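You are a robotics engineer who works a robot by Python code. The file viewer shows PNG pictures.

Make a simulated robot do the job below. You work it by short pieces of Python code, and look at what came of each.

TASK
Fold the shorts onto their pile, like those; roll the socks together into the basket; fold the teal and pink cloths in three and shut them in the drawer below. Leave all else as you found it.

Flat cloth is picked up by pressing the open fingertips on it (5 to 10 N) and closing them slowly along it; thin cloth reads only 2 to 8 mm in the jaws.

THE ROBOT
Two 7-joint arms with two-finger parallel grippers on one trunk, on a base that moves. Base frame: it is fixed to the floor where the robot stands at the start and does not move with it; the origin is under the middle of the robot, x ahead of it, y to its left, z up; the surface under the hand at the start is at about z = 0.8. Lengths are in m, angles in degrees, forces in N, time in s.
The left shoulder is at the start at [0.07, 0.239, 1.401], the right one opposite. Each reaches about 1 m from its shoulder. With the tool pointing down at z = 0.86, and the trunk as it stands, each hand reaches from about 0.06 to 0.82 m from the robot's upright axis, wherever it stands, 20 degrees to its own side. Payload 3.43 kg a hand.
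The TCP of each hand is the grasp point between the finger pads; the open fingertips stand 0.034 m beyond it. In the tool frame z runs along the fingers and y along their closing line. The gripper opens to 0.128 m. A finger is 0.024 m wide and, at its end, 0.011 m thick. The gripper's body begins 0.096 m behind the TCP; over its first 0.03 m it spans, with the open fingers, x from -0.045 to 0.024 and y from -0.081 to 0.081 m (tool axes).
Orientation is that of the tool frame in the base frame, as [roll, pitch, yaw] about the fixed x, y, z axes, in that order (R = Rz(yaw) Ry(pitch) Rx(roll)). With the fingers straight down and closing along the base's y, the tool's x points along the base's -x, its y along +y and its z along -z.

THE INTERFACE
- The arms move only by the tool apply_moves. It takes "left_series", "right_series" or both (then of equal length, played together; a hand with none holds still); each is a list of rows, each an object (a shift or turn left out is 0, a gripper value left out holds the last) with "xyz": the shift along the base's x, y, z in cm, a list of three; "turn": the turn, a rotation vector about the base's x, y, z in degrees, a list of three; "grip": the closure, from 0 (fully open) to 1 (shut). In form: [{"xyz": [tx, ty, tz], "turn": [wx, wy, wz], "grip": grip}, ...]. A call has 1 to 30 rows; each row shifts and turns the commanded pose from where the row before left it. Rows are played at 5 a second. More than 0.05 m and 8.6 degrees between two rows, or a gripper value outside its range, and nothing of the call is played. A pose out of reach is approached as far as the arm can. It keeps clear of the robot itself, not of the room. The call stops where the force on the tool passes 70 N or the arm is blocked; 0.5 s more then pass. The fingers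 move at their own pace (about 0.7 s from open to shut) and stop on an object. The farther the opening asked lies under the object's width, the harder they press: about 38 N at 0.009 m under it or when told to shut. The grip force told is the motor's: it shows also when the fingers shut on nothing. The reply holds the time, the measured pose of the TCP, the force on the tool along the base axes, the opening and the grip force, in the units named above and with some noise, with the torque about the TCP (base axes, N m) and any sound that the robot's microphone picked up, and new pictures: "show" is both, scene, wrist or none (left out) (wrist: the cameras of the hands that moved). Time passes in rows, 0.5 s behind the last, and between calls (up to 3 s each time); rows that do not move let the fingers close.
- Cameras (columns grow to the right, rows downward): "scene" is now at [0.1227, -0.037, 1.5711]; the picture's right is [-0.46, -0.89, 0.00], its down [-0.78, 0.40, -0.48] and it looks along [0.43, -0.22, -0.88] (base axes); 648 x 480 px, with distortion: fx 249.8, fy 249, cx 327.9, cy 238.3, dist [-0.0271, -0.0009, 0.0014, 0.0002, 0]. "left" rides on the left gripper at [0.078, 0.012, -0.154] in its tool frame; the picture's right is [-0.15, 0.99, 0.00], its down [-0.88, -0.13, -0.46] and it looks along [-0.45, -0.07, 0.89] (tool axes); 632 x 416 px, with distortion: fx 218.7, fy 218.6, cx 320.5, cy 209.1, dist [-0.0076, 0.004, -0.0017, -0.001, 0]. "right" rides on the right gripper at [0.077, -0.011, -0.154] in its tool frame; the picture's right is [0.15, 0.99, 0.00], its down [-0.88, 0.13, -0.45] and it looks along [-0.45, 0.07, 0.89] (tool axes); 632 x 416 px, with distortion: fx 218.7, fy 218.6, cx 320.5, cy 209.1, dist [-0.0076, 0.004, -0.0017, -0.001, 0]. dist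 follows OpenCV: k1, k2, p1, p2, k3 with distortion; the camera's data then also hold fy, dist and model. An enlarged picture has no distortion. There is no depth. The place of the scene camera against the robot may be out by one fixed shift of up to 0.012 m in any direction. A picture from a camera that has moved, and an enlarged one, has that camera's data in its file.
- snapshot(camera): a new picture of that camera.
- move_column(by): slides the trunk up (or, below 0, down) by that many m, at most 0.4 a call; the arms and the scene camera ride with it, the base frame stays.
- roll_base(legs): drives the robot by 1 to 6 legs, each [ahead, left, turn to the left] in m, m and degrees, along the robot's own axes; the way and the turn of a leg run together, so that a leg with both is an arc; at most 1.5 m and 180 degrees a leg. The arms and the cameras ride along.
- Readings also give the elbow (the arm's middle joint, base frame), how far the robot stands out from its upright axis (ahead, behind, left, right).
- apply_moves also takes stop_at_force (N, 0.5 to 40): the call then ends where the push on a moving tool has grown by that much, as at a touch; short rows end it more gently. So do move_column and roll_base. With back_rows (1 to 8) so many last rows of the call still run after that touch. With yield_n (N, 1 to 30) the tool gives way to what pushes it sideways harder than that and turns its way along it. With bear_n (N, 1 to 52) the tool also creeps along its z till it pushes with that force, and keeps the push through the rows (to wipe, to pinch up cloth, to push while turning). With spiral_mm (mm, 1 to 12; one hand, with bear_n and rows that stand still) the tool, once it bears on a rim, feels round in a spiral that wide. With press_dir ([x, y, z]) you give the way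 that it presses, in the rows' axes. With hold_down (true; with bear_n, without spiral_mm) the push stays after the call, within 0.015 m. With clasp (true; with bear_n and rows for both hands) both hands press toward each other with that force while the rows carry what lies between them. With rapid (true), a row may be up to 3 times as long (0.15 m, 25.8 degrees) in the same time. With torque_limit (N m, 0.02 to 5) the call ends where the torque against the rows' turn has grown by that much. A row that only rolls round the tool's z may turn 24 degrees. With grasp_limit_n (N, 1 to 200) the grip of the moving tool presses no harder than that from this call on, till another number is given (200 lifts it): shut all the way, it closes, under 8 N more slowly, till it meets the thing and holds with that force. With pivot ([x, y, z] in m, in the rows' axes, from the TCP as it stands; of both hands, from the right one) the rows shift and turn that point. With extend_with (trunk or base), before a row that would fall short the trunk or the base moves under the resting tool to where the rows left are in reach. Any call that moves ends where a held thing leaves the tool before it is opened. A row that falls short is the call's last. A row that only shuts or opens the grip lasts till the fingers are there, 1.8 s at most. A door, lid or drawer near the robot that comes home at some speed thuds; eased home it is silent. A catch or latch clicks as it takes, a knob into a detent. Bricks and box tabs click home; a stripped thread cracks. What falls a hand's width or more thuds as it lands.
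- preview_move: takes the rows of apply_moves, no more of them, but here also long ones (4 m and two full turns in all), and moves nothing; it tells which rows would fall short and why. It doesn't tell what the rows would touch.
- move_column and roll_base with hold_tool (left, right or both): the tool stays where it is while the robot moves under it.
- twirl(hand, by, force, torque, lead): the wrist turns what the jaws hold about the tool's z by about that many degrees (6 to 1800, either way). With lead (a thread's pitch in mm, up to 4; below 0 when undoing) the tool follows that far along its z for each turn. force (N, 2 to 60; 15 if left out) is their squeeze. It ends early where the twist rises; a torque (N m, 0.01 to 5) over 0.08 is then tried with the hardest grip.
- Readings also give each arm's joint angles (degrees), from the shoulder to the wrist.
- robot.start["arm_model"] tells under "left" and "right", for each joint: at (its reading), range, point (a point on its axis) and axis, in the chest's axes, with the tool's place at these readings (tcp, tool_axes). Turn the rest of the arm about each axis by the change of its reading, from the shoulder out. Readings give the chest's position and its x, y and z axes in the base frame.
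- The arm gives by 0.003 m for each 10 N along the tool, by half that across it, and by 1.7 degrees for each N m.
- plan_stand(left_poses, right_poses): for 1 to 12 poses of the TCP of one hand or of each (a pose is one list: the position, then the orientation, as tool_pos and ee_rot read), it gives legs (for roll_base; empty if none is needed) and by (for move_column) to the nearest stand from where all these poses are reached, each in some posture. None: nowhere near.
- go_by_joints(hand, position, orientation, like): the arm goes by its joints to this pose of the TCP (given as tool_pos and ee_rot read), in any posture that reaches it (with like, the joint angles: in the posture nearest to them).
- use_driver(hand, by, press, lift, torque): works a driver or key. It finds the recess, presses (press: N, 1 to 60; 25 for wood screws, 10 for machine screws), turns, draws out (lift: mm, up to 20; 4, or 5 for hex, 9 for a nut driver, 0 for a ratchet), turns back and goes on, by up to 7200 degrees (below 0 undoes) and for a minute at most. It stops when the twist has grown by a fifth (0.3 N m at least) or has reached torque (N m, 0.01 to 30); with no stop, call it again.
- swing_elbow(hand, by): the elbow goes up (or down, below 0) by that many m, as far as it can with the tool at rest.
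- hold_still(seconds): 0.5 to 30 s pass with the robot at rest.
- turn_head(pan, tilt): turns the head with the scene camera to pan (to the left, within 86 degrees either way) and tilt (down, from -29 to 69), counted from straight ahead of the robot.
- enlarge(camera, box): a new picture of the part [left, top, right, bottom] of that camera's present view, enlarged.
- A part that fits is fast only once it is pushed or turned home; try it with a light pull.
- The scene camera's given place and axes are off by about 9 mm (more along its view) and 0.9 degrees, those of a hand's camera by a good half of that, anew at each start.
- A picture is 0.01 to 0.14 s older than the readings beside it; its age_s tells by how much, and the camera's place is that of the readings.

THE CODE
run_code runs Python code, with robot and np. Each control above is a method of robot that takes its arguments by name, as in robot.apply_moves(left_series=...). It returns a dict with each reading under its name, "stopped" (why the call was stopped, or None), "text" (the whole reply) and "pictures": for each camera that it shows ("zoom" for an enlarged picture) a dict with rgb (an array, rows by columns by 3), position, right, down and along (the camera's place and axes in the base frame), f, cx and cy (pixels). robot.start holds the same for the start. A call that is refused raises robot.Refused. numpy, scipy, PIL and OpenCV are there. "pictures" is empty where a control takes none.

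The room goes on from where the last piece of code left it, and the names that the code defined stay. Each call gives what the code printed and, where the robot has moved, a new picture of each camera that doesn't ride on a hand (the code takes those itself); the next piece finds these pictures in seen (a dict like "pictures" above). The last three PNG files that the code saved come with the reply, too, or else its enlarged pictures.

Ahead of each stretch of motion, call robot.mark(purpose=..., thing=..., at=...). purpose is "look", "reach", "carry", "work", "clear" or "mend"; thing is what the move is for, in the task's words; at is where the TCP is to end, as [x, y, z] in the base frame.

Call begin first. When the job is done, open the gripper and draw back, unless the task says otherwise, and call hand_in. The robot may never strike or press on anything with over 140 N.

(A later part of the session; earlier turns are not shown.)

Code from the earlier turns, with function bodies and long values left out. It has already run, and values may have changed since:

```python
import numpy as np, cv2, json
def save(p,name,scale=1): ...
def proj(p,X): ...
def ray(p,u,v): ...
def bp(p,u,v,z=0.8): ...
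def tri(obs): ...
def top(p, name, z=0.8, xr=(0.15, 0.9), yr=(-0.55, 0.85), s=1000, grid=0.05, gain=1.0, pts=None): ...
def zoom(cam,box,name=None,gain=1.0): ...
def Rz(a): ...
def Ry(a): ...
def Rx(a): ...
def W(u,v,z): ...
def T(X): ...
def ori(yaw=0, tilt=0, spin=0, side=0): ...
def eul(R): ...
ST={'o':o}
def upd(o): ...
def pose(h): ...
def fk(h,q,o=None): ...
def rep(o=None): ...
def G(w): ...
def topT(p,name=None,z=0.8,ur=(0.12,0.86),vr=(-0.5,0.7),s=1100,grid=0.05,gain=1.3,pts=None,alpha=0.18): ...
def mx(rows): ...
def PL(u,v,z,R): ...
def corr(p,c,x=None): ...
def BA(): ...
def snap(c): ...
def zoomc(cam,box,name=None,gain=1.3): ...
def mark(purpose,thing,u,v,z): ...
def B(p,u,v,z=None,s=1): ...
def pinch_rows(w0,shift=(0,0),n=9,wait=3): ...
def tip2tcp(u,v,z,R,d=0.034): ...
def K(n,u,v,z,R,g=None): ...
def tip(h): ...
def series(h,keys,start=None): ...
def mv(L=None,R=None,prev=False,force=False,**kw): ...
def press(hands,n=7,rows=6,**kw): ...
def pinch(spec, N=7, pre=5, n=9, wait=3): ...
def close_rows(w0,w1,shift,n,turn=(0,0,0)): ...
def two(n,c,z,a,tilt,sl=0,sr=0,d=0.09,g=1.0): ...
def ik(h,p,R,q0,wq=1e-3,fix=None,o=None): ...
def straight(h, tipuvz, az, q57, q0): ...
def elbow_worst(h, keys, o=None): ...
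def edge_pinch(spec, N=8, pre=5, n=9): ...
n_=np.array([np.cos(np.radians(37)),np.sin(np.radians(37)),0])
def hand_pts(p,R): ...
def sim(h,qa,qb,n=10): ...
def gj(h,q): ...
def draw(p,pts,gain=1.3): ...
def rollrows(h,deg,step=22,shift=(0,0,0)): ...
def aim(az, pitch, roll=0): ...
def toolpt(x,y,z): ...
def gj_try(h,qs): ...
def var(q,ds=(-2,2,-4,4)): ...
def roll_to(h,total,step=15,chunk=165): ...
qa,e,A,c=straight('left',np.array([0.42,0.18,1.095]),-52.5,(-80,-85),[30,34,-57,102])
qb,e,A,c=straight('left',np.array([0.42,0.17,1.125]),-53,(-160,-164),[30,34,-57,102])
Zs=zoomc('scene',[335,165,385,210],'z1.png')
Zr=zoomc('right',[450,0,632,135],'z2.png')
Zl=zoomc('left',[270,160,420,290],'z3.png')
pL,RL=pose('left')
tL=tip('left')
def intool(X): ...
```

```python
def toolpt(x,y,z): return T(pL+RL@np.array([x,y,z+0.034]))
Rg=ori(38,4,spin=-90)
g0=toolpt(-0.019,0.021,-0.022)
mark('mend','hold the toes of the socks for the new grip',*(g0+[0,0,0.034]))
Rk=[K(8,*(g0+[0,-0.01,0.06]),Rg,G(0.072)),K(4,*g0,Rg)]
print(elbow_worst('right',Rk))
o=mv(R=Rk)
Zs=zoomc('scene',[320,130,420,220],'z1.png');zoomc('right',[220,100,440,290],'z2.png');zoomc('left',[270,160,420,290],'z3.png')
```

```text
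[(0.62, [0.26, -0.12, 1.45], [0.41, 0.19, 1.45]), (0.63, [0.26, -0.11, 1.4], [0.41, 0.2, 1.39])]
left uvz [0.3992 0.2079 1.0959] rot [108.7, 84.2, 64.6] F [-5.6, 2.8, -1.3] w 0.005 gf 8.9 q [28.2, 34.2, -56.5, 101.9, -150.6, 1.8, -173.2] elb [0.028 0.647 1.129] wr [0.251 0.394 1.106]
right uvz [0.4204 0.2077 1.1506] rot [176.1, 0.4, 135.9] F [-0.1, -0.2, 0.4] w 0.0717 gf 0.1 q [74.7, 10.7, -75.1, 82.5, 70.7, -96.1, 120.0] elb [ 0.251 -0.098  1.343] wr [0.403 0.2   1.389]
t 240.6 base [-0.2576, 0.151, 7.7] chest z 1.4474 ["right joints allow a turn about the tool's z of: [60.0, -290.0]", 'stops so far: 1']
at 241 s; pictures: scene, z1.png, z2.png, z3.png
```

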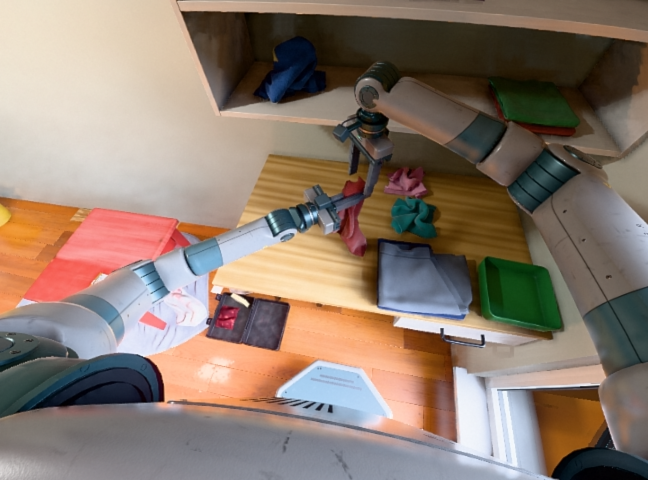

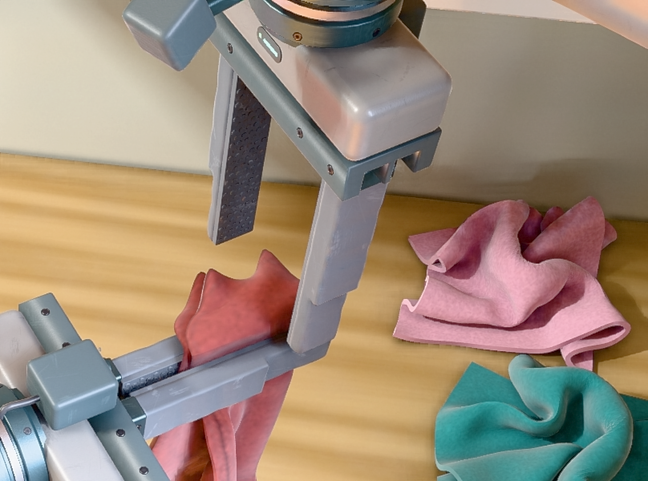

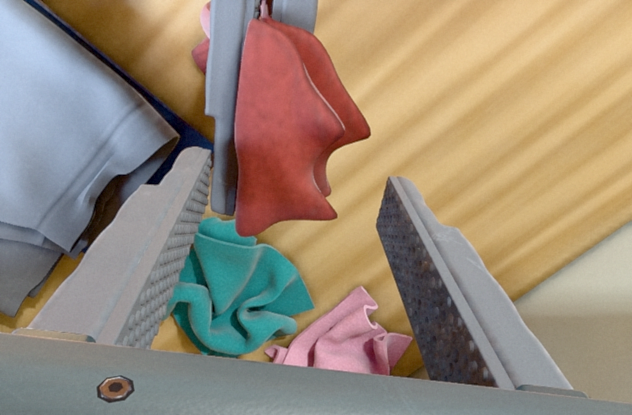

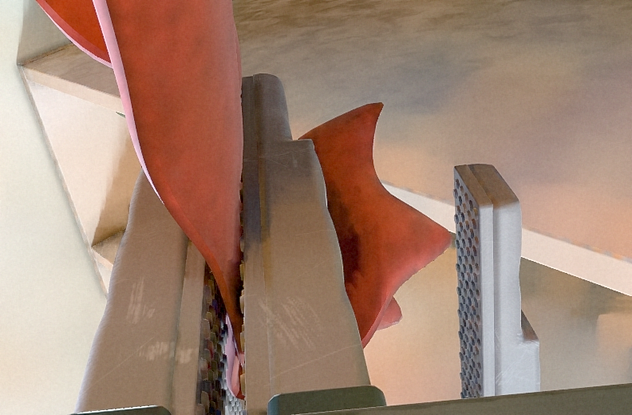

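```python
g1=toolpt(-0.018,0.002,-0.022)
o=mv(R=[K(8,*g1,Rg,(G(0.066),1.0)),K(3,*g1,Rg,1.0)])
zoomc('right',[220,100,440,290],'z1.png')
if o['right_width']>0.003:
    tL=tip('left');axL=T(RL[:,2])
    mark('mend','grip the socks less deep with the left hand',*(tL-0.076*axL))
    o=mv(L=[K(3,*tL,RL,G(0.02)),K(5,*(tL-0.042*axL+[0,0,0.0]),RL)])
    zoomc('scene',[310,140,410,230],'z2.png');zoomc('right',[220,60,440,250],'z3.png')
```

```text
left uvz [0.3997 0.2083 1.0957] rot [109.1, 84.2, 65.2] F [-4.5, 4.7, -2.3] w 0.005 gf 9.3 q [28.1, 34.2, -56.4, 101.8, -150.6, 1.8, -173.2] elb [0.027 0.647 1.129] wr [0.251 0.395 1.105]
right uvz [0.4051 0.1955 1.1483] rot [176.1, 0.1, 136.0] F [-2.0, -1.6, 1.5] w 0.0039 gf 31.4 q [73.7, 13.1, -74.8, 87.1, 70.9, -96.8, 121.9] elb [ 0.247 -0.116  1.337] wr [0.389 0.187 1.386]
t 242.8 base [-0.2577, 0.151, 7.7] chest z 1.4474 ["right joints allow a turn about the tool's z of: [60.0, -290.0]", 'stops so far: 1']
left uvz [0.3735 0.2398 1.0978] rot [109.3, 84.4, 64.8] F [-6.4, 2.9, -1.7] w 0.0202 gf 0.1 q [25.5, 39.3, -55.8, 106.2, -150.2, 0.2, -172.6] elb [0.004 0.679 1.14 ] wr [0.226 0.427 1.107]
right uvz [0.4055 0.1961 1.1481] rot [175.9, 0.1, 136.0] F [-0.1, -0.1, 0.6] w 0.0039 gf 30.9 q [73.6, 13.1, -74.8, 87.0, 70.7, -96.6, 121.8] elb [ 0.247 -0.116  1.336] wr [0.389 0.187 1.385]
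t 245.5 base [-0.2577, 0.151, 7.7] chest z 1.4474 ["left joints allow a turn about the tool's z of: [10.0, -360.0]", 'stops so far: 1']
at 246 s; pictures: scene, z1.png, z2.png, z3.png
```

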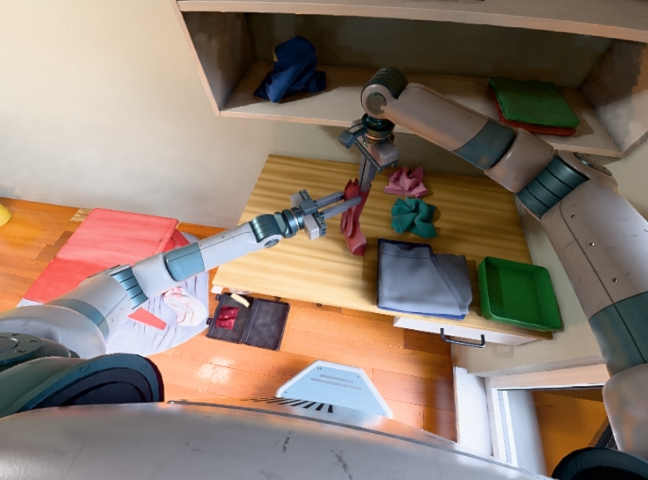

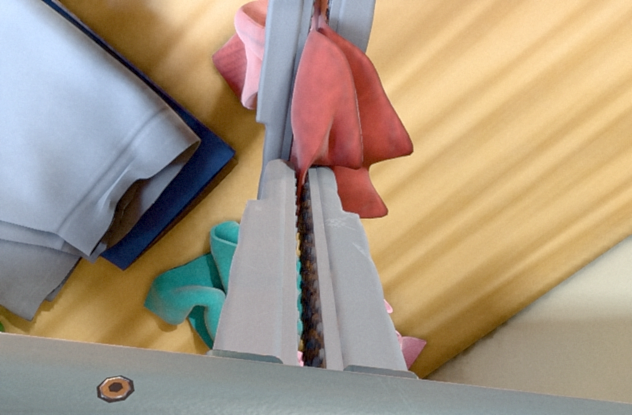

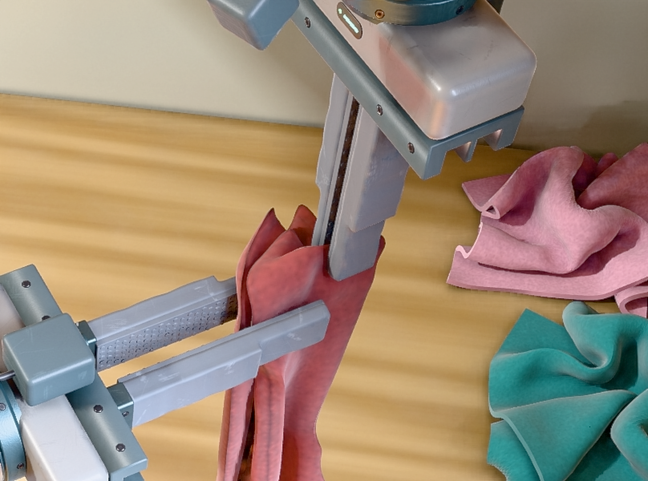

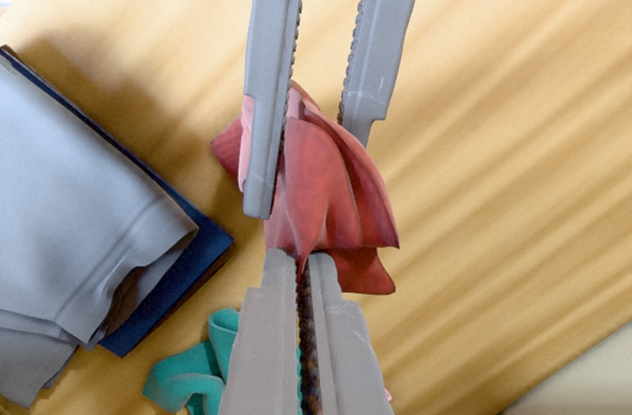

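```python
tL=tip('left');pL,RL=pose('left');axL=T(RL[:,2])
o=mv(L=[K(2,*(tL-0.007*axL),RL,G(0.012)),K(4,*(tL-0.007*axL),RL,1.0)])
assert o['left_width']>0.003
tR=tip('right')
mark('clear','the socks',0.40,0.06,1.17)
Rk=[K(2,*(tR+[0,0,0.006]),Rg,G(0.025)),K(3,*(tR+[0.005,-0.01,0.05]),Rg,G(0.04)),K(6,0.41,0.05,1.13,ori(38,18,spin=-85),G(0.085))]
print(elbow_worst('right',Rk))
o=mv(R=Rk)
zoomc('scene',[300,150,420,270],'z1.png')
mark('work','roll the socks up together',*T(pose('left')[0]))
for deg in (-160,-320): print(robot.preview_move(left_series=rollrows('left',deg,15))['text'])
```

```text
left uvz [0.3702 0.2458 1.0976] rot [113.2, 84.2, 68.9] F [-4.1, 3.4, -0.9] w 0.0039 gf 38.4 q [25.0, 40.2, -55.4, 107.0, -150.2, 0.5, -172.6] elb [-0.     0.685  1.142] wr [0.223 0.433 1.109]
right uvz [0.4051 0.1958 1.1476] rot [176.1, 0.1, 136.1] F [-2.1, -0.6, 0.9] w 0.0039 gf 31.3 q [73.6, 13.1, -74.8, 87.0, 70.9, -96.7, 121.8] elb [ 0.247 -0.116  1.336] wr [0.389 0.187 1.385]
t 247.5 base [-0.2577, 0.151, 7.7] chest z 1.4474 ["left joints allow a turn about the tool's z of: [10.0, -360.0]", 'stops so far: 1']
[(0.6, [0.26, -0.12, 1.4], [0.39, 0.19, 1.39]), (0.6, [0.26, -0.13, 1.44], [0.4, 0.18, 1.44]), (0.51, [0.18, -0.3, 1.41], [0.34, -0.0, 1.39])]
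left uvz [0.3694 0.2443 1.0975] rot [113.5, 84.1, 68.9] F [-6.2, 2.9, -1.4] w 0.0039 gf 37.9 q [25.2, 40.3, -55.7, 107.0, -150.1, 0.5, -172.5] elb [-0.     0.684  1.143] wr [0.222 0.432 1.108]
right uvz [0.4022 0.0436 1.1624] rot [161.8, 1.2, 140.6] F [-0.1, 0.7, -0.2] w 0.0846 gf 0.0 q [69.0, 37.9, -69.7, 107.5, 68.0, -85.0, 111.9] elb [ 0.174 -0.29   1.33 ] wr [ 0.342 -0.002  1.388]
t 251.0 base [-0.2577, 0.151, 7.7] chest z 1.4468 ["right joints allow a turn about the tool's z of: [80.0, -290.0]", 'stops so far: 1']
every row is in reach
every row is in reach
at 251 s; pictures: scene, z1.png
```

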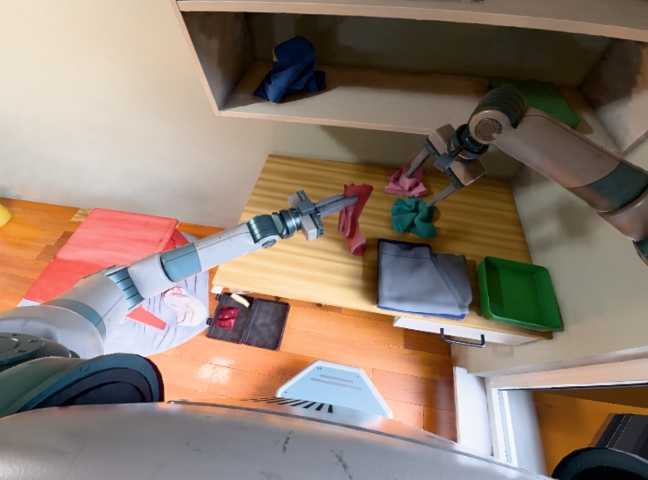

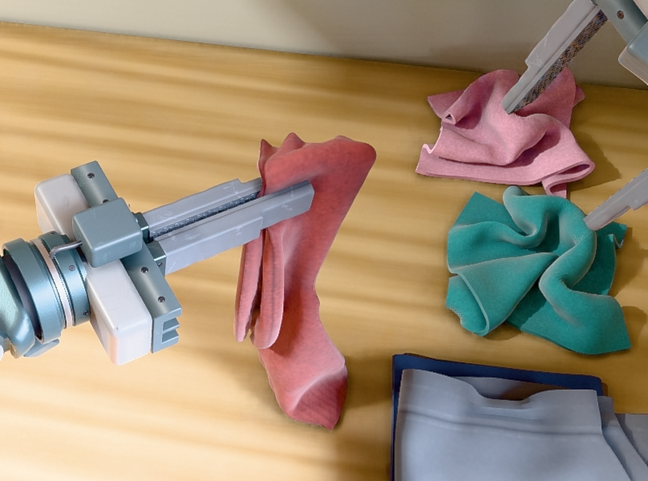

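```python
o=upd(robot.apply_moves(left_series=rollrows('left',-160,16)));print(o['left_joint angles'])
zoomc('scene',[300,165,400,260],'z1.png')
ok=roll_to('left',0,step=16)
zoomc('scene',[300,165,400,260],'z2.png');rep()
zoomc('right',[330,0,632,200],'z3.png')
```

```text
[16.9, 34.5, -41.6, 106.9, -93.8, 11.9, -74.9]
[8.3, 22.4, -22.9, 106.8, -97.9, 30.0, 84.7] None
[7.8, 21.4, -21.7, 106.8, -98.3, 31.3, 97.2] None
left uvz [0.3688 0.2449 1.098 ] rot [95.7, 62.5, 49.9] F [-6.1, 1.8, -1.0] w 0.0039 gf 38.4 q [7.8, 21.4, -21.7, 106.8, -98.3, 31.3, 97.2] elb [-0.079  0.573  1.052] wr [0.224 0.434 1.11 ]
right uvz [0.4026 0.0434 1.1623] rot [161.8, 1.2, 140.6] F [0.0, 0.5, -0.3] w 0.0846 gf 0.0 q [69.0, 37.8, -69.7, 107.4, 68.0, -84.9, 111.8] elb [ 0.174 -0.29   1.33 ] wr [ 0.342 -0.002  1.388]
t 258.4 base [-0.2577, 0.151, 7.7] chest z 1.4473 ["left joints allow a turn about the tool's z of: [350.0, -80.0]", 'stops so far: 1']
at 259 s; pictures: scene, z1.png, z2.png, z3.png
```

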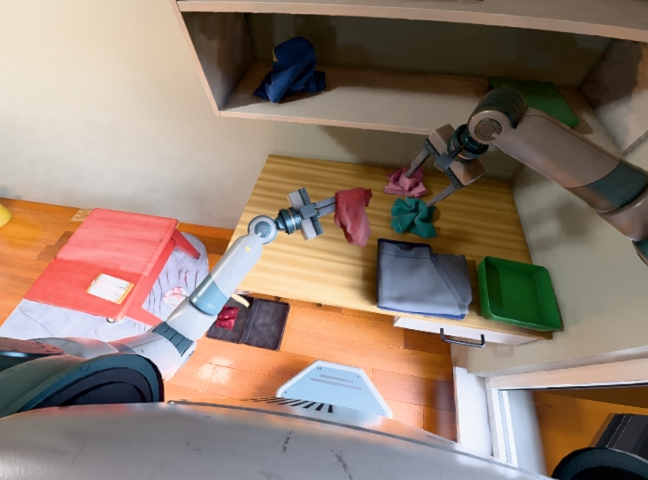

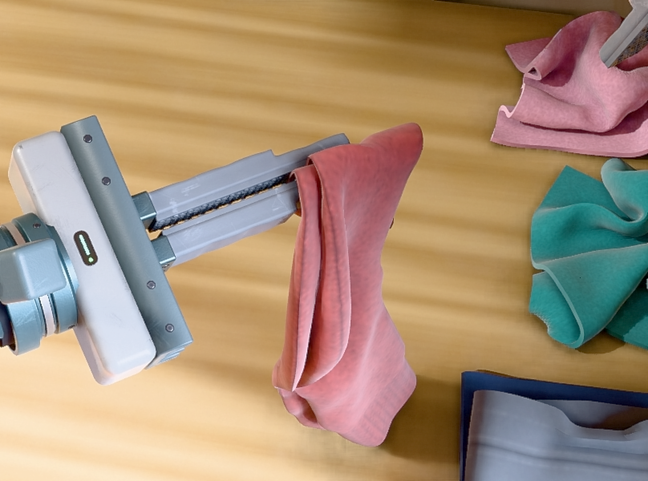

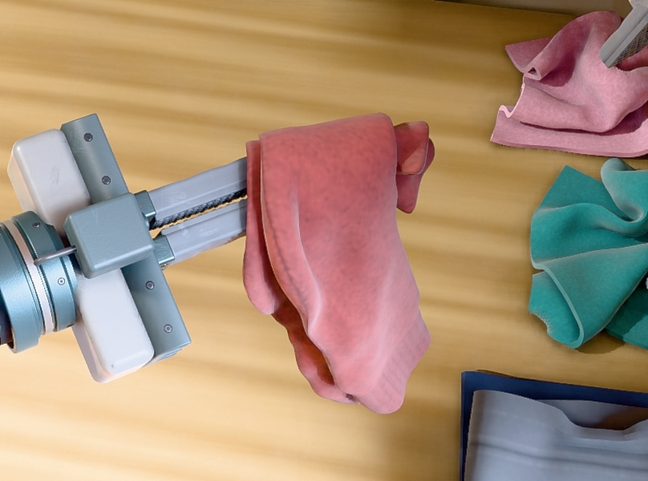

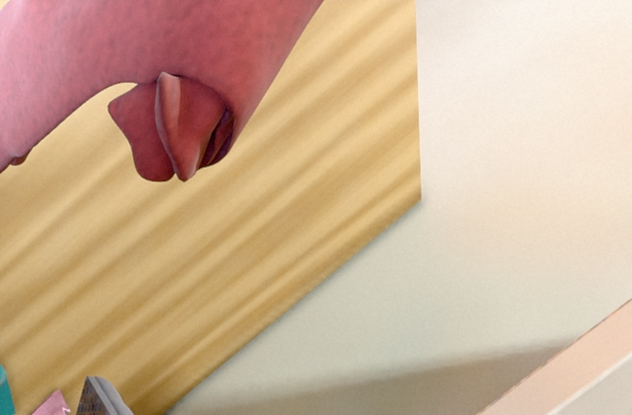

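```python
tL=tip('left');print(tL)
cands=[]
for tot in ((45,50),(20,25),(70,75),(8,10)):
    q,e,A,c=straight('left',tL,-52,tot,[25,40,-55,107]);cands.append(q)
try:
    o=gj_try('left',cands)
except RuntimeError:
    o=upd(robot.swing_elbow(hand='left',by=0.091));rep(o)
for deg in (-120,-180,-230): print(deg,robot.preview_move(left_series=rollrows('left',deg,16))['text'])
zoomc('scene',[300,165,400,260],'z2.png')
```

```text
[0.3892 0.2178 1.0964]
refused [ 25.  40. -55. 106.  45.   0.  50.] it found no way there; nothing moved
refused [ 25.  40. -55. 106.  20.   0.  25.] it found no way there; nothing moved
refused [ 25.  40. -55. 106.  70.   0.  75.] it found no way there; nothing moved
refused [ 25.  40. -55. 106.   8.   0.  10.] it found no way there; nothing moved
left uvz [0.3696 0.2457 1.0972] rot [95.4, 62.6, 49.7] F [-5.8, 2.9, -0.9] w 0.0039 gf 38.3 q [23.0, 39.1, -51.8, 106.7, -84.9, 3.8, 99.2] elb [-0.008  0.678  1.133] wr [0.225 0.435 1.109]
right uvz [0.4028 0.044  1.1622] rot [161.9, 1.3, 140.6] F [0.0, 0.1, -0.5] w 0.0846 gf 0.1 q [69.0, 37.8, -69.7, 107.5, 68.0, -85.0, 111.9] elb [ 0.175 -0.289  1.33 ] wr [ 3.420e-01 -1.000e-03  1.388e+00]
t 261.1 base [-0.2576, 0.151, 7.7] chest z 1.4469 ['stops so far: 1']
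-120 every row is in reach
-180 every row is in reach
-230 every row is in reach
at 261 s; pictures: scene, z2.png
```

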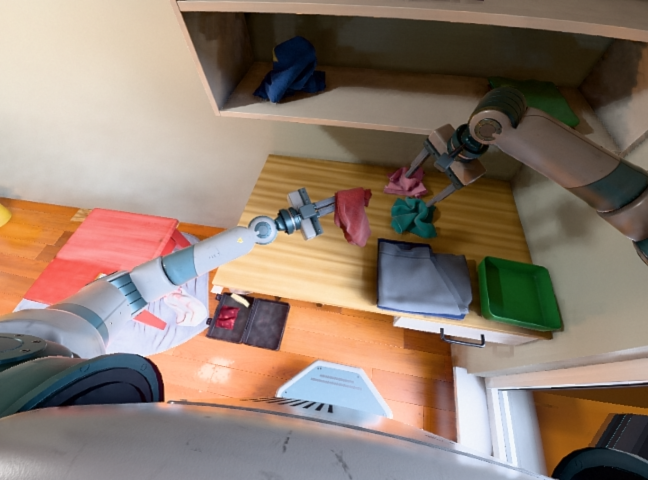

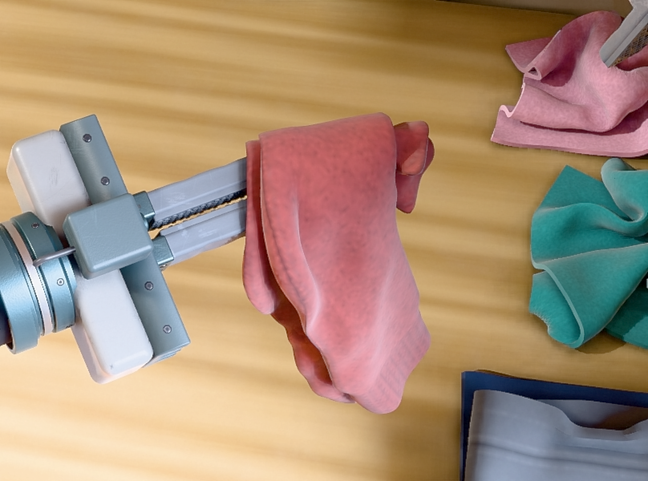

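```python
best=None
for deg in (-312,-300,-280,-260,-230):
    if 'every row' in robot.preview_move(left_series=rollrows('left',deg,16))['text']: best=deg;break
print(best)
o=upd(robot.apply_moves(left_series=rollrows('left',best,16)));rep(o)
zoomc('scene',[300,165,400,260],'z2.png');zoomc('right',[330,0,632,200],'z3.png');save(snap('left'),'l.png',1.5)
```

```text
-312
left uvz [0.3685 0.2453 1.0982] rot [92.5, 14.8, 45.5] F [-5.8, 2.9, -1.3] w 0.0039 gf 38.3 q [26.0, 40.8, -56.6, 106.9, 154.7, -0.4, 173.5] elb [0.003 0.687 1.147] wr [0.224 0.434 1.11 ]
right uvz [0.4025 0.0437 1.1624] rot [161.8, 1.3, 140.6] F [0.0, 0.6, -0.2] w 0.0846 gf 0.0 q [69.0, 37.9, -69.7, 107.5, 68.0, -84.9, 111.9] elb [ 0.174 -0.29   1.33 ] wr [ 0.342 -0.002  1.388]
t 267.5 base [-0.2577, 0.151, 7.7] chest z 1.447 ["left joints allow a turn about the tool's z of: [360.0, 0.0]", 'stops so far: 1']
at 268 s; pictures: scene, z2.png, z3.png, l.png
```

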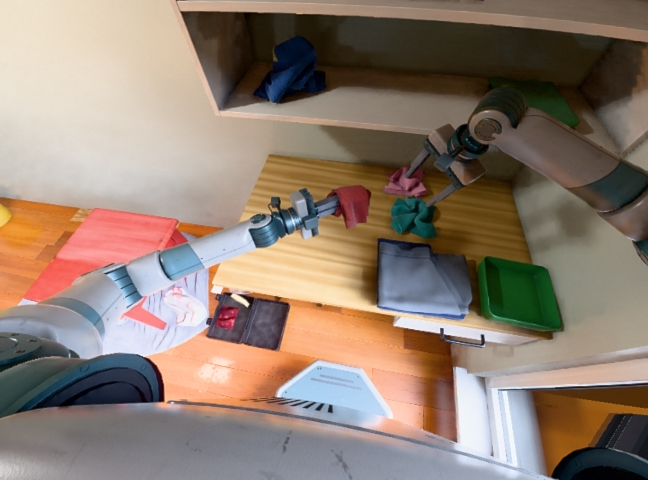

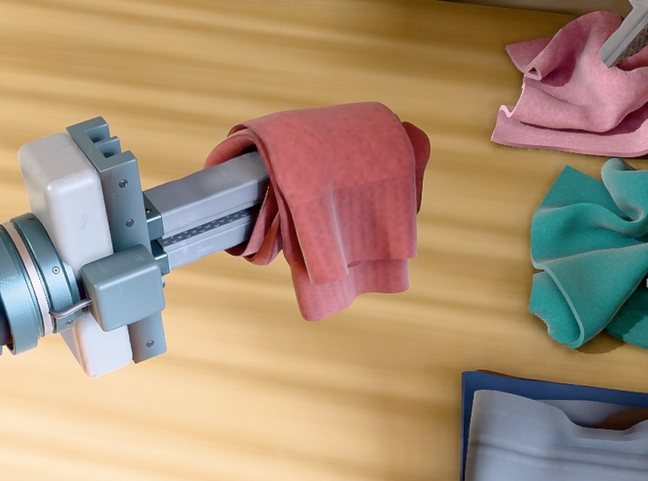

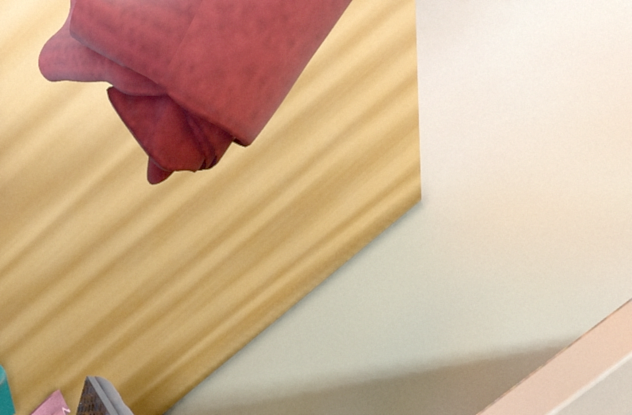

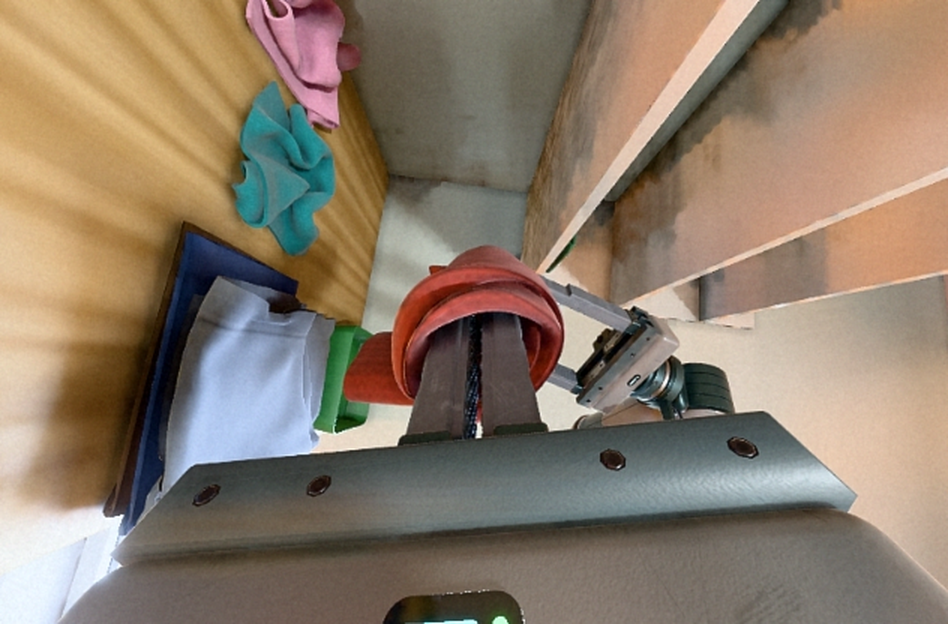

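```python
pL,RL=pose('left');tL=tip('left');axL=T(RL[:,2]);print(tL,axL)
Zs=zoomc('scene',[318,175,388,240],None);Zr=zoomc('right',[330,0,530,130],None)
up=np.array([0,0,1.])
pts=[tL+a*axL for a in (-0.06,0,0.015,0.03,0.045)]+[tL+0.015*axL+0.025*up,tL+0.015*axL-0.025*up,tL+0.015*axL-0.025*n_-0.05*up]
save(draw(Zs,pts),'z1.png',1.3);save(draw(Zr,pts),'z2.png',1.3)
```

```text
[0.3889 0.2181 1.0968] [ 0.60073644 -0.79833403 -0.04217224]
at 271 s; pictures: z1.png, z2.png
```

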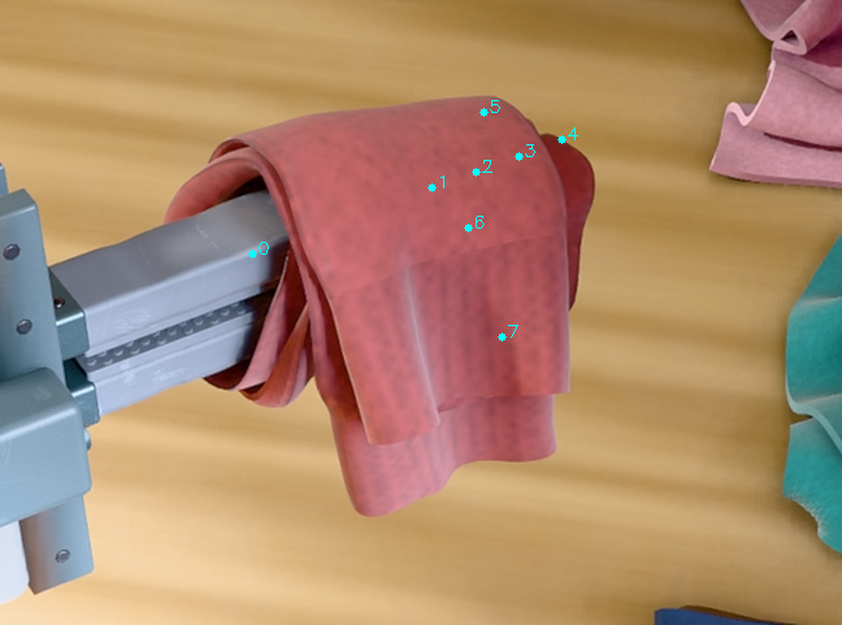

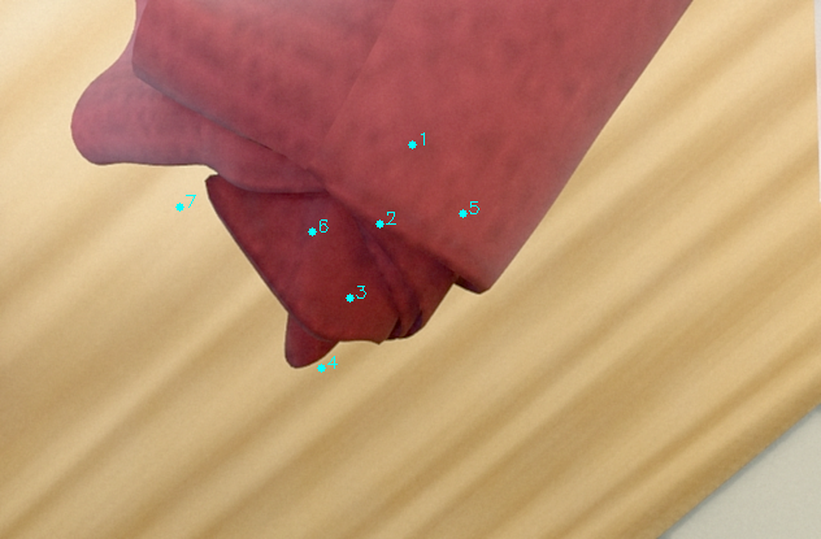

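```python
c0=tL+0.017*axL-0.002*n_-0.034*up
mark('reach','the free end of the rolled socks',*(c0+0.034*up))
Rg=ori(37,4,spin=-90)
Rk=[K(6,*(c0+0.075*up+0.012*axL),Rg,G(0.088)),K(5,*c0,Rg)]
o=mv(R=Rk)
zoomc('scene',[310,150,410,240],'z1.png')
rows=[{'grip':G(w)} for w in (0.07,0.055,0.04,0.03,0.02,0.01,0,0,0,0)]
o=upd(robot.apply_moves(right_series=rows,grasp_limit_n=14));rep(o)
zoomc('scene',[310,150,410,240],'z2.png');zoomc('right',[220,60,440,280],'z3.png')
```

```text
left uvz [0.3686 0.2462 1.098 ] rot [92.4, 14.7, 45.5] F [-6.1, 2.5, -1.3] w 0.0039 gf 37.7 q [25.9, 40.8, -56.6, 106.9, 154.5, -0.4, 173.5] elb [0.003 0.688 1.147] wr [0.224 0.435 1.109]
right uvz [0.3955 0.2029 1.0958] rot [176.1, -0.1, 134.9] F [-0.4, -0.4, 0.3] w 0.0876 gf 0.0 q [69.9, 12.6, -77.4, 86.5, 67.6, -92.9, 123.4] elb [ 0.239 -0.112  1.308] wr [0.38  0.194 1.334]
t 274.3 base [-0.2577, 0.151, 7.7] chest z 1.4473 ["right joints allow a turn about the tool's z of: [60.0, -300.0]", 'stops so far: 1']
left uvz [0.3676 0.2468 1.0979] rot [92.4, 14.4, 45.4] F [-10.4, 2.6, -1.2] w 0.0039 gf 37.4 q [25.8, 41.0, -56.6, 106.9, 154.4, -0.5, 173.3] elb [0.002 0.69  1.147] wr [0.223 0.437 1.108]
right uvz [0.3963 0.2024 1.0956] rot [176.5, -0.1, 134.8] F [3.0, -0.6, 0.3] w 0.0395 gf 10.5 q [69.8, 12.5, -77.1, 86.0, 67.6, -93.3, 123.1] elb [ 0.239 -0.111  1.308] wr [0.382 0.194 1.334]
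t 281.0 base [-0.2577, 0.151, 7.7] chest z 1.4473 ["right joints allow a turn about the tool's z of: [60.0, -300.0]", 'stops so far: 1']
at 281 s; pictures: scene, z1.png, z2.png, z3.png
```

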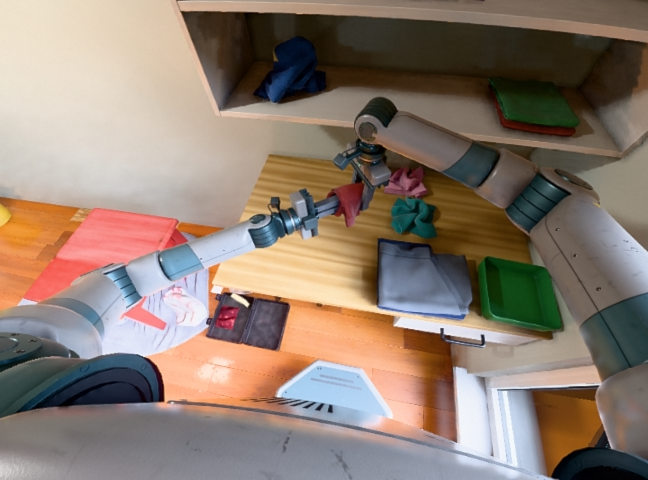

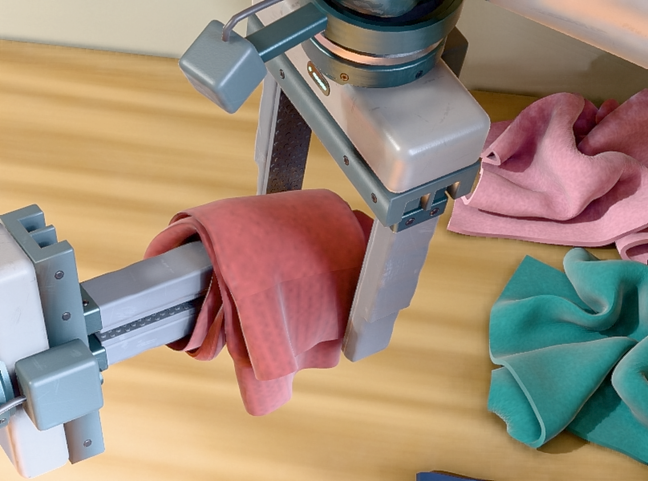

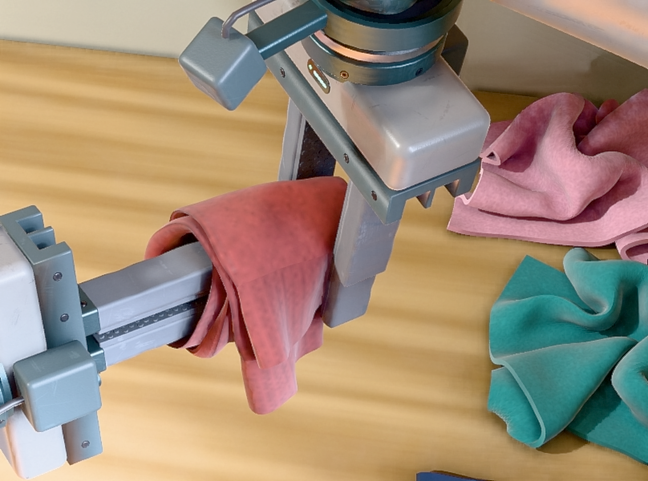

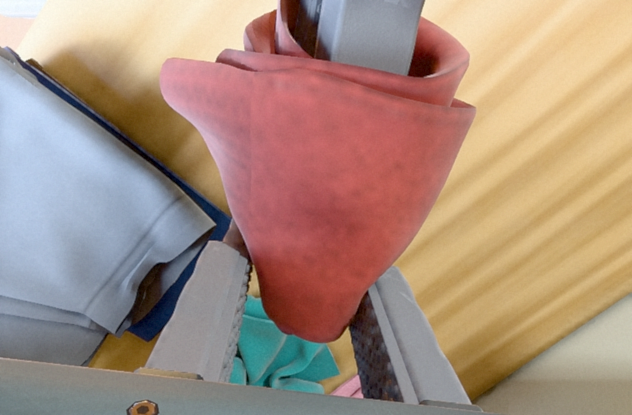

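```python
mark('clear','the rolled socks',*(tL-0.15*axL))
tL=tip('left')
Lr=series('left',[K(2,*tL,RL,G(0.0085)),K(3,*(tL-0.012*axL),RL),K(4,*(tL-0.012*axL),RL)])
o=upd(robot.apply_moves(left_series=Lr,right_series=[{'grip':1.0}]*len(Lr)));rep(o)
zoomc('scene',[310,160,400,240],'z1.png')
o=mv(L=[K(6,*(tL-0.045*axL),RL)])
zoomc('scene',[300,160,390,240],'z2.png');zoomc('right',[220,40,440,260],'z3.png')
```

```text
left uvz [0.3612 0.2558 1.0986] rot [92.7, 14.9, 45.9] F [-7.1, 3.6, -0.6] w 0.0076 gf 0.0 q [24.7, 42.2, -55.8, 108.3, 154.8, -0.1, 173.5] elb [-0.006  0.697  1.149] wr [0.216 0.444 1.111]
right uvz [0.3959 0.2027 1.0957] rot [176.3, 0.1, 134.9] F [0.3, -1.0, 0.5] w 0.0185 gf 5.2 q [69.7, 12.5, -77.1, 86.3, 67.2, -93.3, 123.2] elb [ 0.238 -0.111  1.307] wr [0.38  0.195 1.333]
t 284.0 base [-0.2577, 0.151, 7.7] chest z 1.4473 ["left joints allow a turn about the tool's z of: [360.0, 0.0]", "right joints allow a turn about the tool's z of: [60.0, -300.0]", 'stops so far: 1']
left uvz [0.3415 0.2822 1.0994] rot [92.3, 15.2, 45.3] F [-6.0, 2.2, -0.9] w 0.0076 gf 0.7 q [20.2, 45.2, -51.7, 110.5, 154.9, -3.2, 173.1] elb [-0.034  0.715  1.153] wr [0.198 0.472 1.11 ]
right uvz [0.3955 0.203  1.0957] rot [176.1, 0.3, 135.1] F [-0.3, 0.0, 0.2] w 0.0109 gf 13.6 q [69.6, 12.5, -77.1, 86.6, 66.9, -93.3, 123.2] elb [ 0.238 -0.111  1.306] wr [0.378 0.195 1.333]
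t 286.9 base [-0.2577, 0.151, 7.7] chest z 1.4473 ["left joints allow a turn about the tool's z of: [360.0, 0.0]", 'stops so far: 1']
at 287 s; pictures: scene, z1.png, z2.png, z3.png
```

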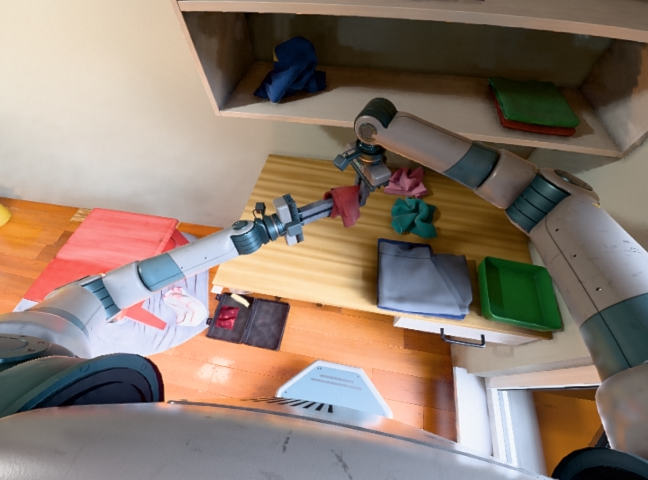

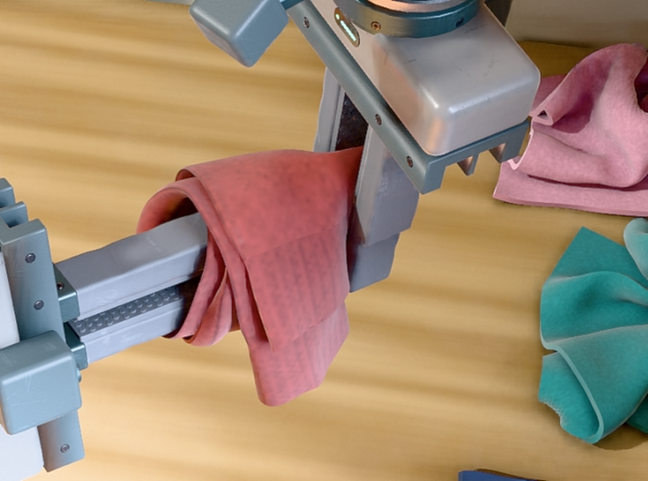

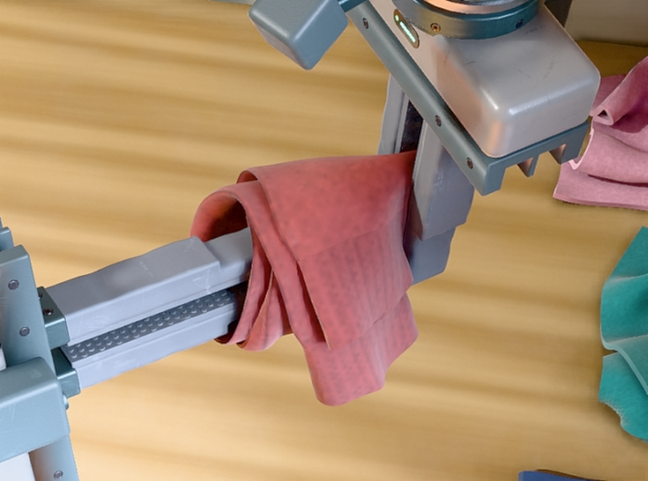

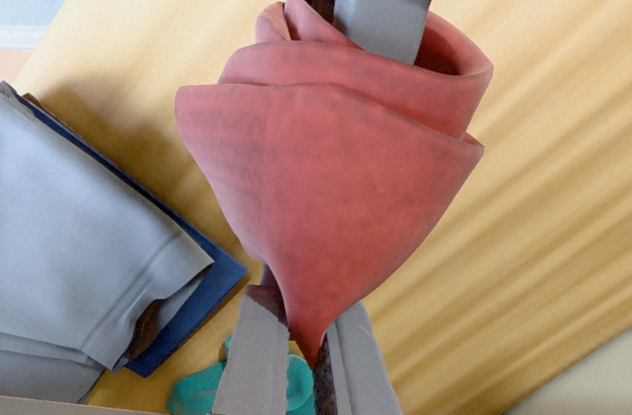

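```python
o=mv(L=[K(6,*(tL-0.125*axL),RL)])
zoomc('scene',[305,160,395,240],'z2.png');zoomc('right',[200,40,440,280],'z3.png');zoomc('left',[230,110,410,260],'z1.png')
```

```text
left uvz [0.292  0.346  1.1032] rot [92.7, 14.7, 45.4] F [-6.0, 3.3, -0.9] w 0.0076 gf 0.0 q [7.5, 52.3, -40.6, 116.0, 155.9, -8.7, 171.1] elb [-0.102  0.755  1.173] wr [0.148 0.536 1.115]
right uvz [0.3955 0.203  1.0958] rot [176.0, 0.3, 135.1] F [-0.2, 0.1, 0.0] w 0.0109 gf 13.2 q [69.6, 12.5, -77.1, 86.5, 66.9, -93.3, 123.1] elb [ 0.238 -0.111  1.307] wr [0.378 0.196 1.333]
t 290.9 base [-0.2577, 0.151, 7.7] chest z 1.4473 ["left joints allow a turn about the tool's z of: [360.0, 0.0]", 'stops so far: 1']
at 292 s; pictures: scene, z2.png, z3.png, z1.png
```

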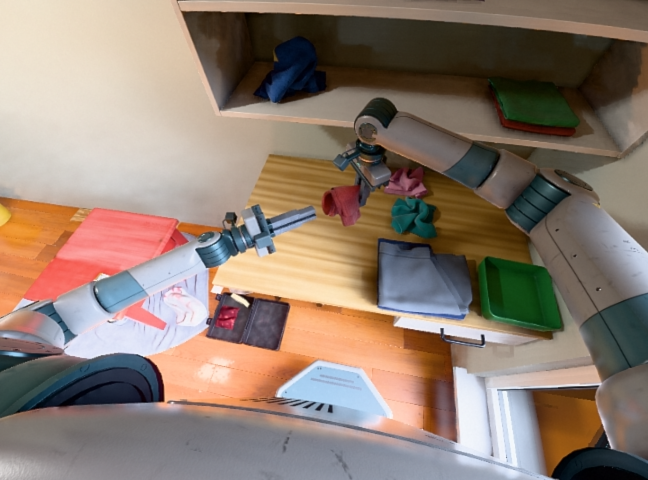

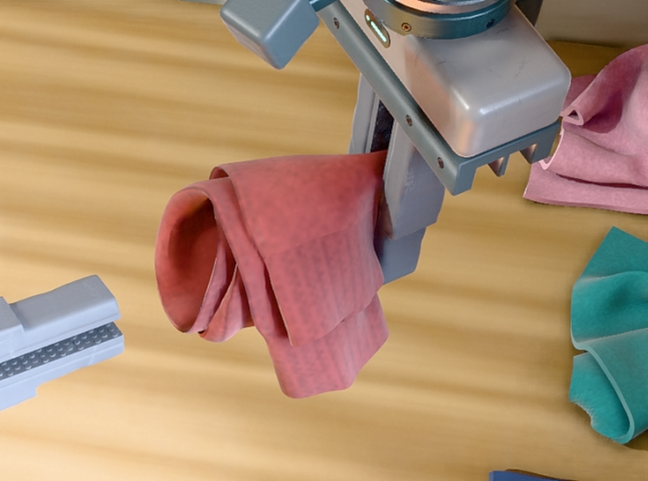

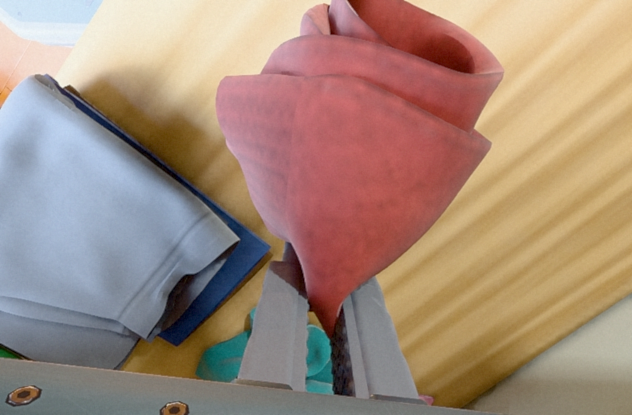

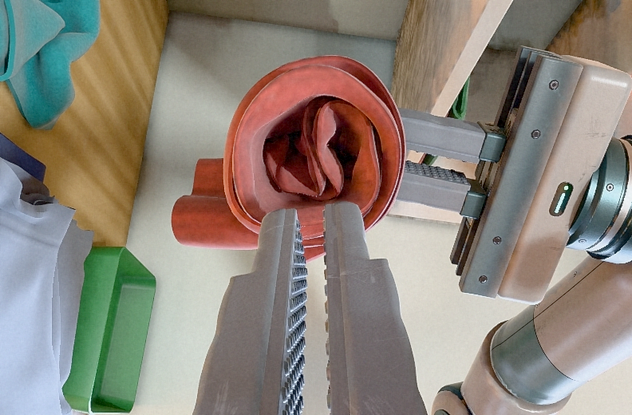

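```python
yb=np.array([np.cos(np.radians(-30)),np.sin(np.radians(-30)),0]);xb=np.array([np.cos(np.radians(60)),np.sin(np.radians(60)),0])
Rb=ori(-30,35,spin=-90);print(np.round(T(Rb.T),2))
CB=np.array([0.285,-0.375,0.851])
mark('carry','the rolled socks into the basket',*CB)
Rk=[(7,(0.40,0.02,1.0),ori(10,12,spin=-85),1.0),(7,(0.35,-0.26,0.95),ori(-22,28,spin=-88)),(5,tuple(CB+0.022*yb+[0,0,0.055]),Rb)]
print(elbow_worst('right',Rk))
if mv(R=Rk,prev=True):
    o=mv(R=Rk[:2])
    P,_=fk('right',o['right_joint angles']);print(T(P[3]))
    save(snap('right'),'r.png',1.5);zoomc('scene',[440,220,600,350],'z1.png')
```

```text
[[ 0.5   0.87 -0.  ]
 [ 0.71 -0.41  0.57]
 [ 0.5  -0.29 -0.82]]
[(0.56, [0.18, -0.27, 1.31], [0.35, 0.01, 1.23]), (0.53, [0.02, -0.41, 1.32], [0.25, -0.22, 1.16]), (0.56, [-0.04, -0.44, 1.32], [0.19, -0.32, 1.1])]
19 {'right_series': (4.57, 5.46)} every row is in reach
left uvz [0.2924 0.3449 1.1035] rot [92.7, 14.6, 45.4] F [-6.1, 2.7, -1.2] w 0.0076 gf 0.0 q [7.7, 52.3, -40.6, 115.8, 156.0, -8.8, 171.2] elb [-0.102  0.753  1.174] wr [0.149 0.534 1.115]
right uvz [ 0.3509 -0.2609  0.9498] rot [152.4, 0.6, 77.8] F [-0.8, 0.2, 0.2] w 0.009 gf 18.1 q [40.1, 61.4, -69.3, 103.8, 33.6, -62.4, 163.6] elb [-0.006 -0.413  1.277] wr [ 0.246 -0.22   1.161]
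t 296.0 base [-0.2577, 0.151, 7.7] chest z 1.4468 ["right joints allow a turn about the tool's z of: [100.0, -360.0]", 'stops so far: 1']
[-0.00635033 -0.41287217  1.27748641]
at 297 s; pictures: scene, r.png, z1.png
```

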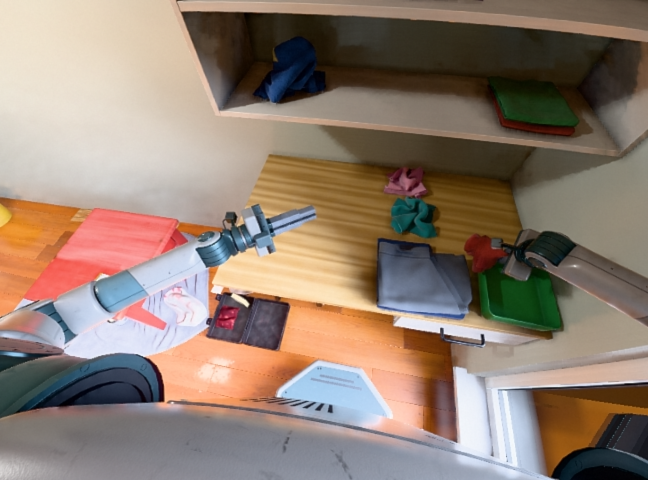

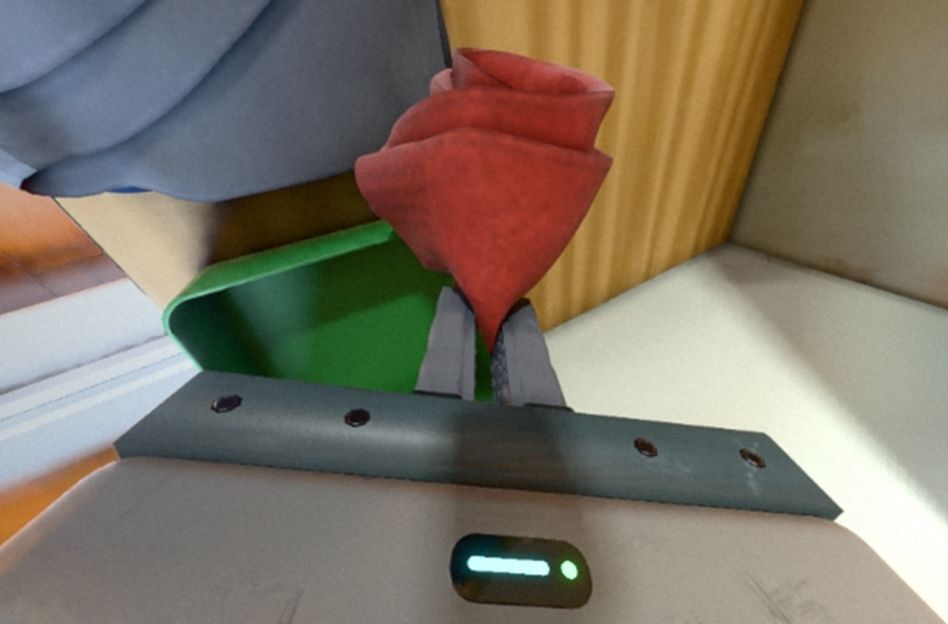

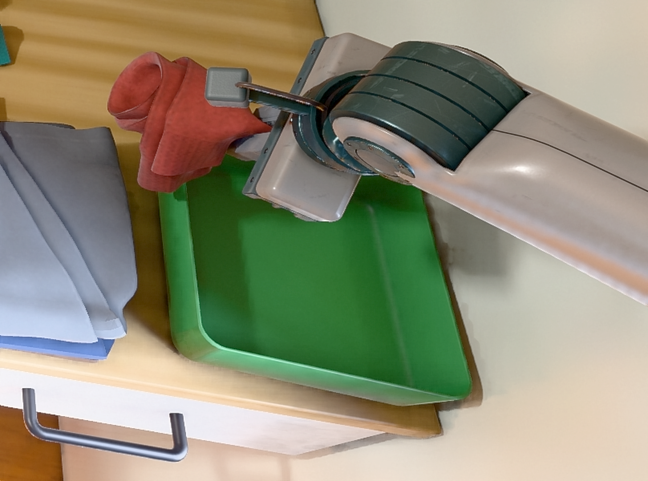

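```python
q0=ST['o']['right_joint angles']
p,R=pose('right')
for nm,(pp,RR2) in {'here':(p,R),'end':(W(*CB),Rb),'end2':(W(*CB),ori(-15,35,spin=-90))}.items():
    for q2 in (60,50,40,30):
        q,ep,er=ik('right',pp,RR2,q0,fix={1:q2});P,_=fk('right',q);print(nm,np.round(q),np.round(T(P[3]),2),round(ep,4),round(er,1))
Zs=zoomc('scene',[440,220,600,350],None)
print([B(Zs,*uv,z=0.855) for uv in [(205,335),(468,392),(190,195)]])
```

```text
here [ 35.  60. -62. 103.  33. -64. 160.] [-0.01 -0.41  1.26] 0.0 0.0
here [ 17.  50. -32. 103.  29. -73. 143.] [-0.05 -0.37  1.18] 0.0 0.0
here [ 11.  40. -16. 103.  24. -79. 131.] [-0.07 -0.32  1.12] 0.0 0.0
here [  8.  30.  -4. 103.  18. -84. 119.] [-0.08 -0.26  1.08] 0.0 0.0
end [ 10.  60. -46.  92.  15. -48. 170.] [-0.1  -0.41  1.22] 0.0 0.0
end [ -2.  50. -22.  92.  15. -52. 151.] [-0.14 -0.37  1.16] 0.0 0.0
end [ -5.  40.  -7.  92.  15. -55. 136.] [-0.16 -0.32  1.12] 0.0 0.0
end [ -5.  30.   6.  92.  13. -58. 121.] [-0.17 -0.27  1.08] 0.0 0.0
end2 [  3.  60. -36.  90.  22. -37. 147.] [-0.13 -0.41  1.22] 0.0 0.0
end2 [ -6.  50. -15.  90.  27. -43. 127.] [-0.16 -0.37  1.16] 0.0 0.0
end2 [ -8.  40.  -1.  90.  27. -49. 112.] [-0.18 -0.33  1.12] 0.0 0.0
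end2 [ -7.  30.  11.  90.  26. -54.  97.] [-0.18 -0.27  1.08] 0.0 0.0
[array([ 0.1983, -0.2462,  0.855 ]), array([ 0.186 , -0.4514,  0.855 ]), array([ 0.3323, -0.2548,  0.855 ])]
at 300 s; pictures: 427_zoom.png
```

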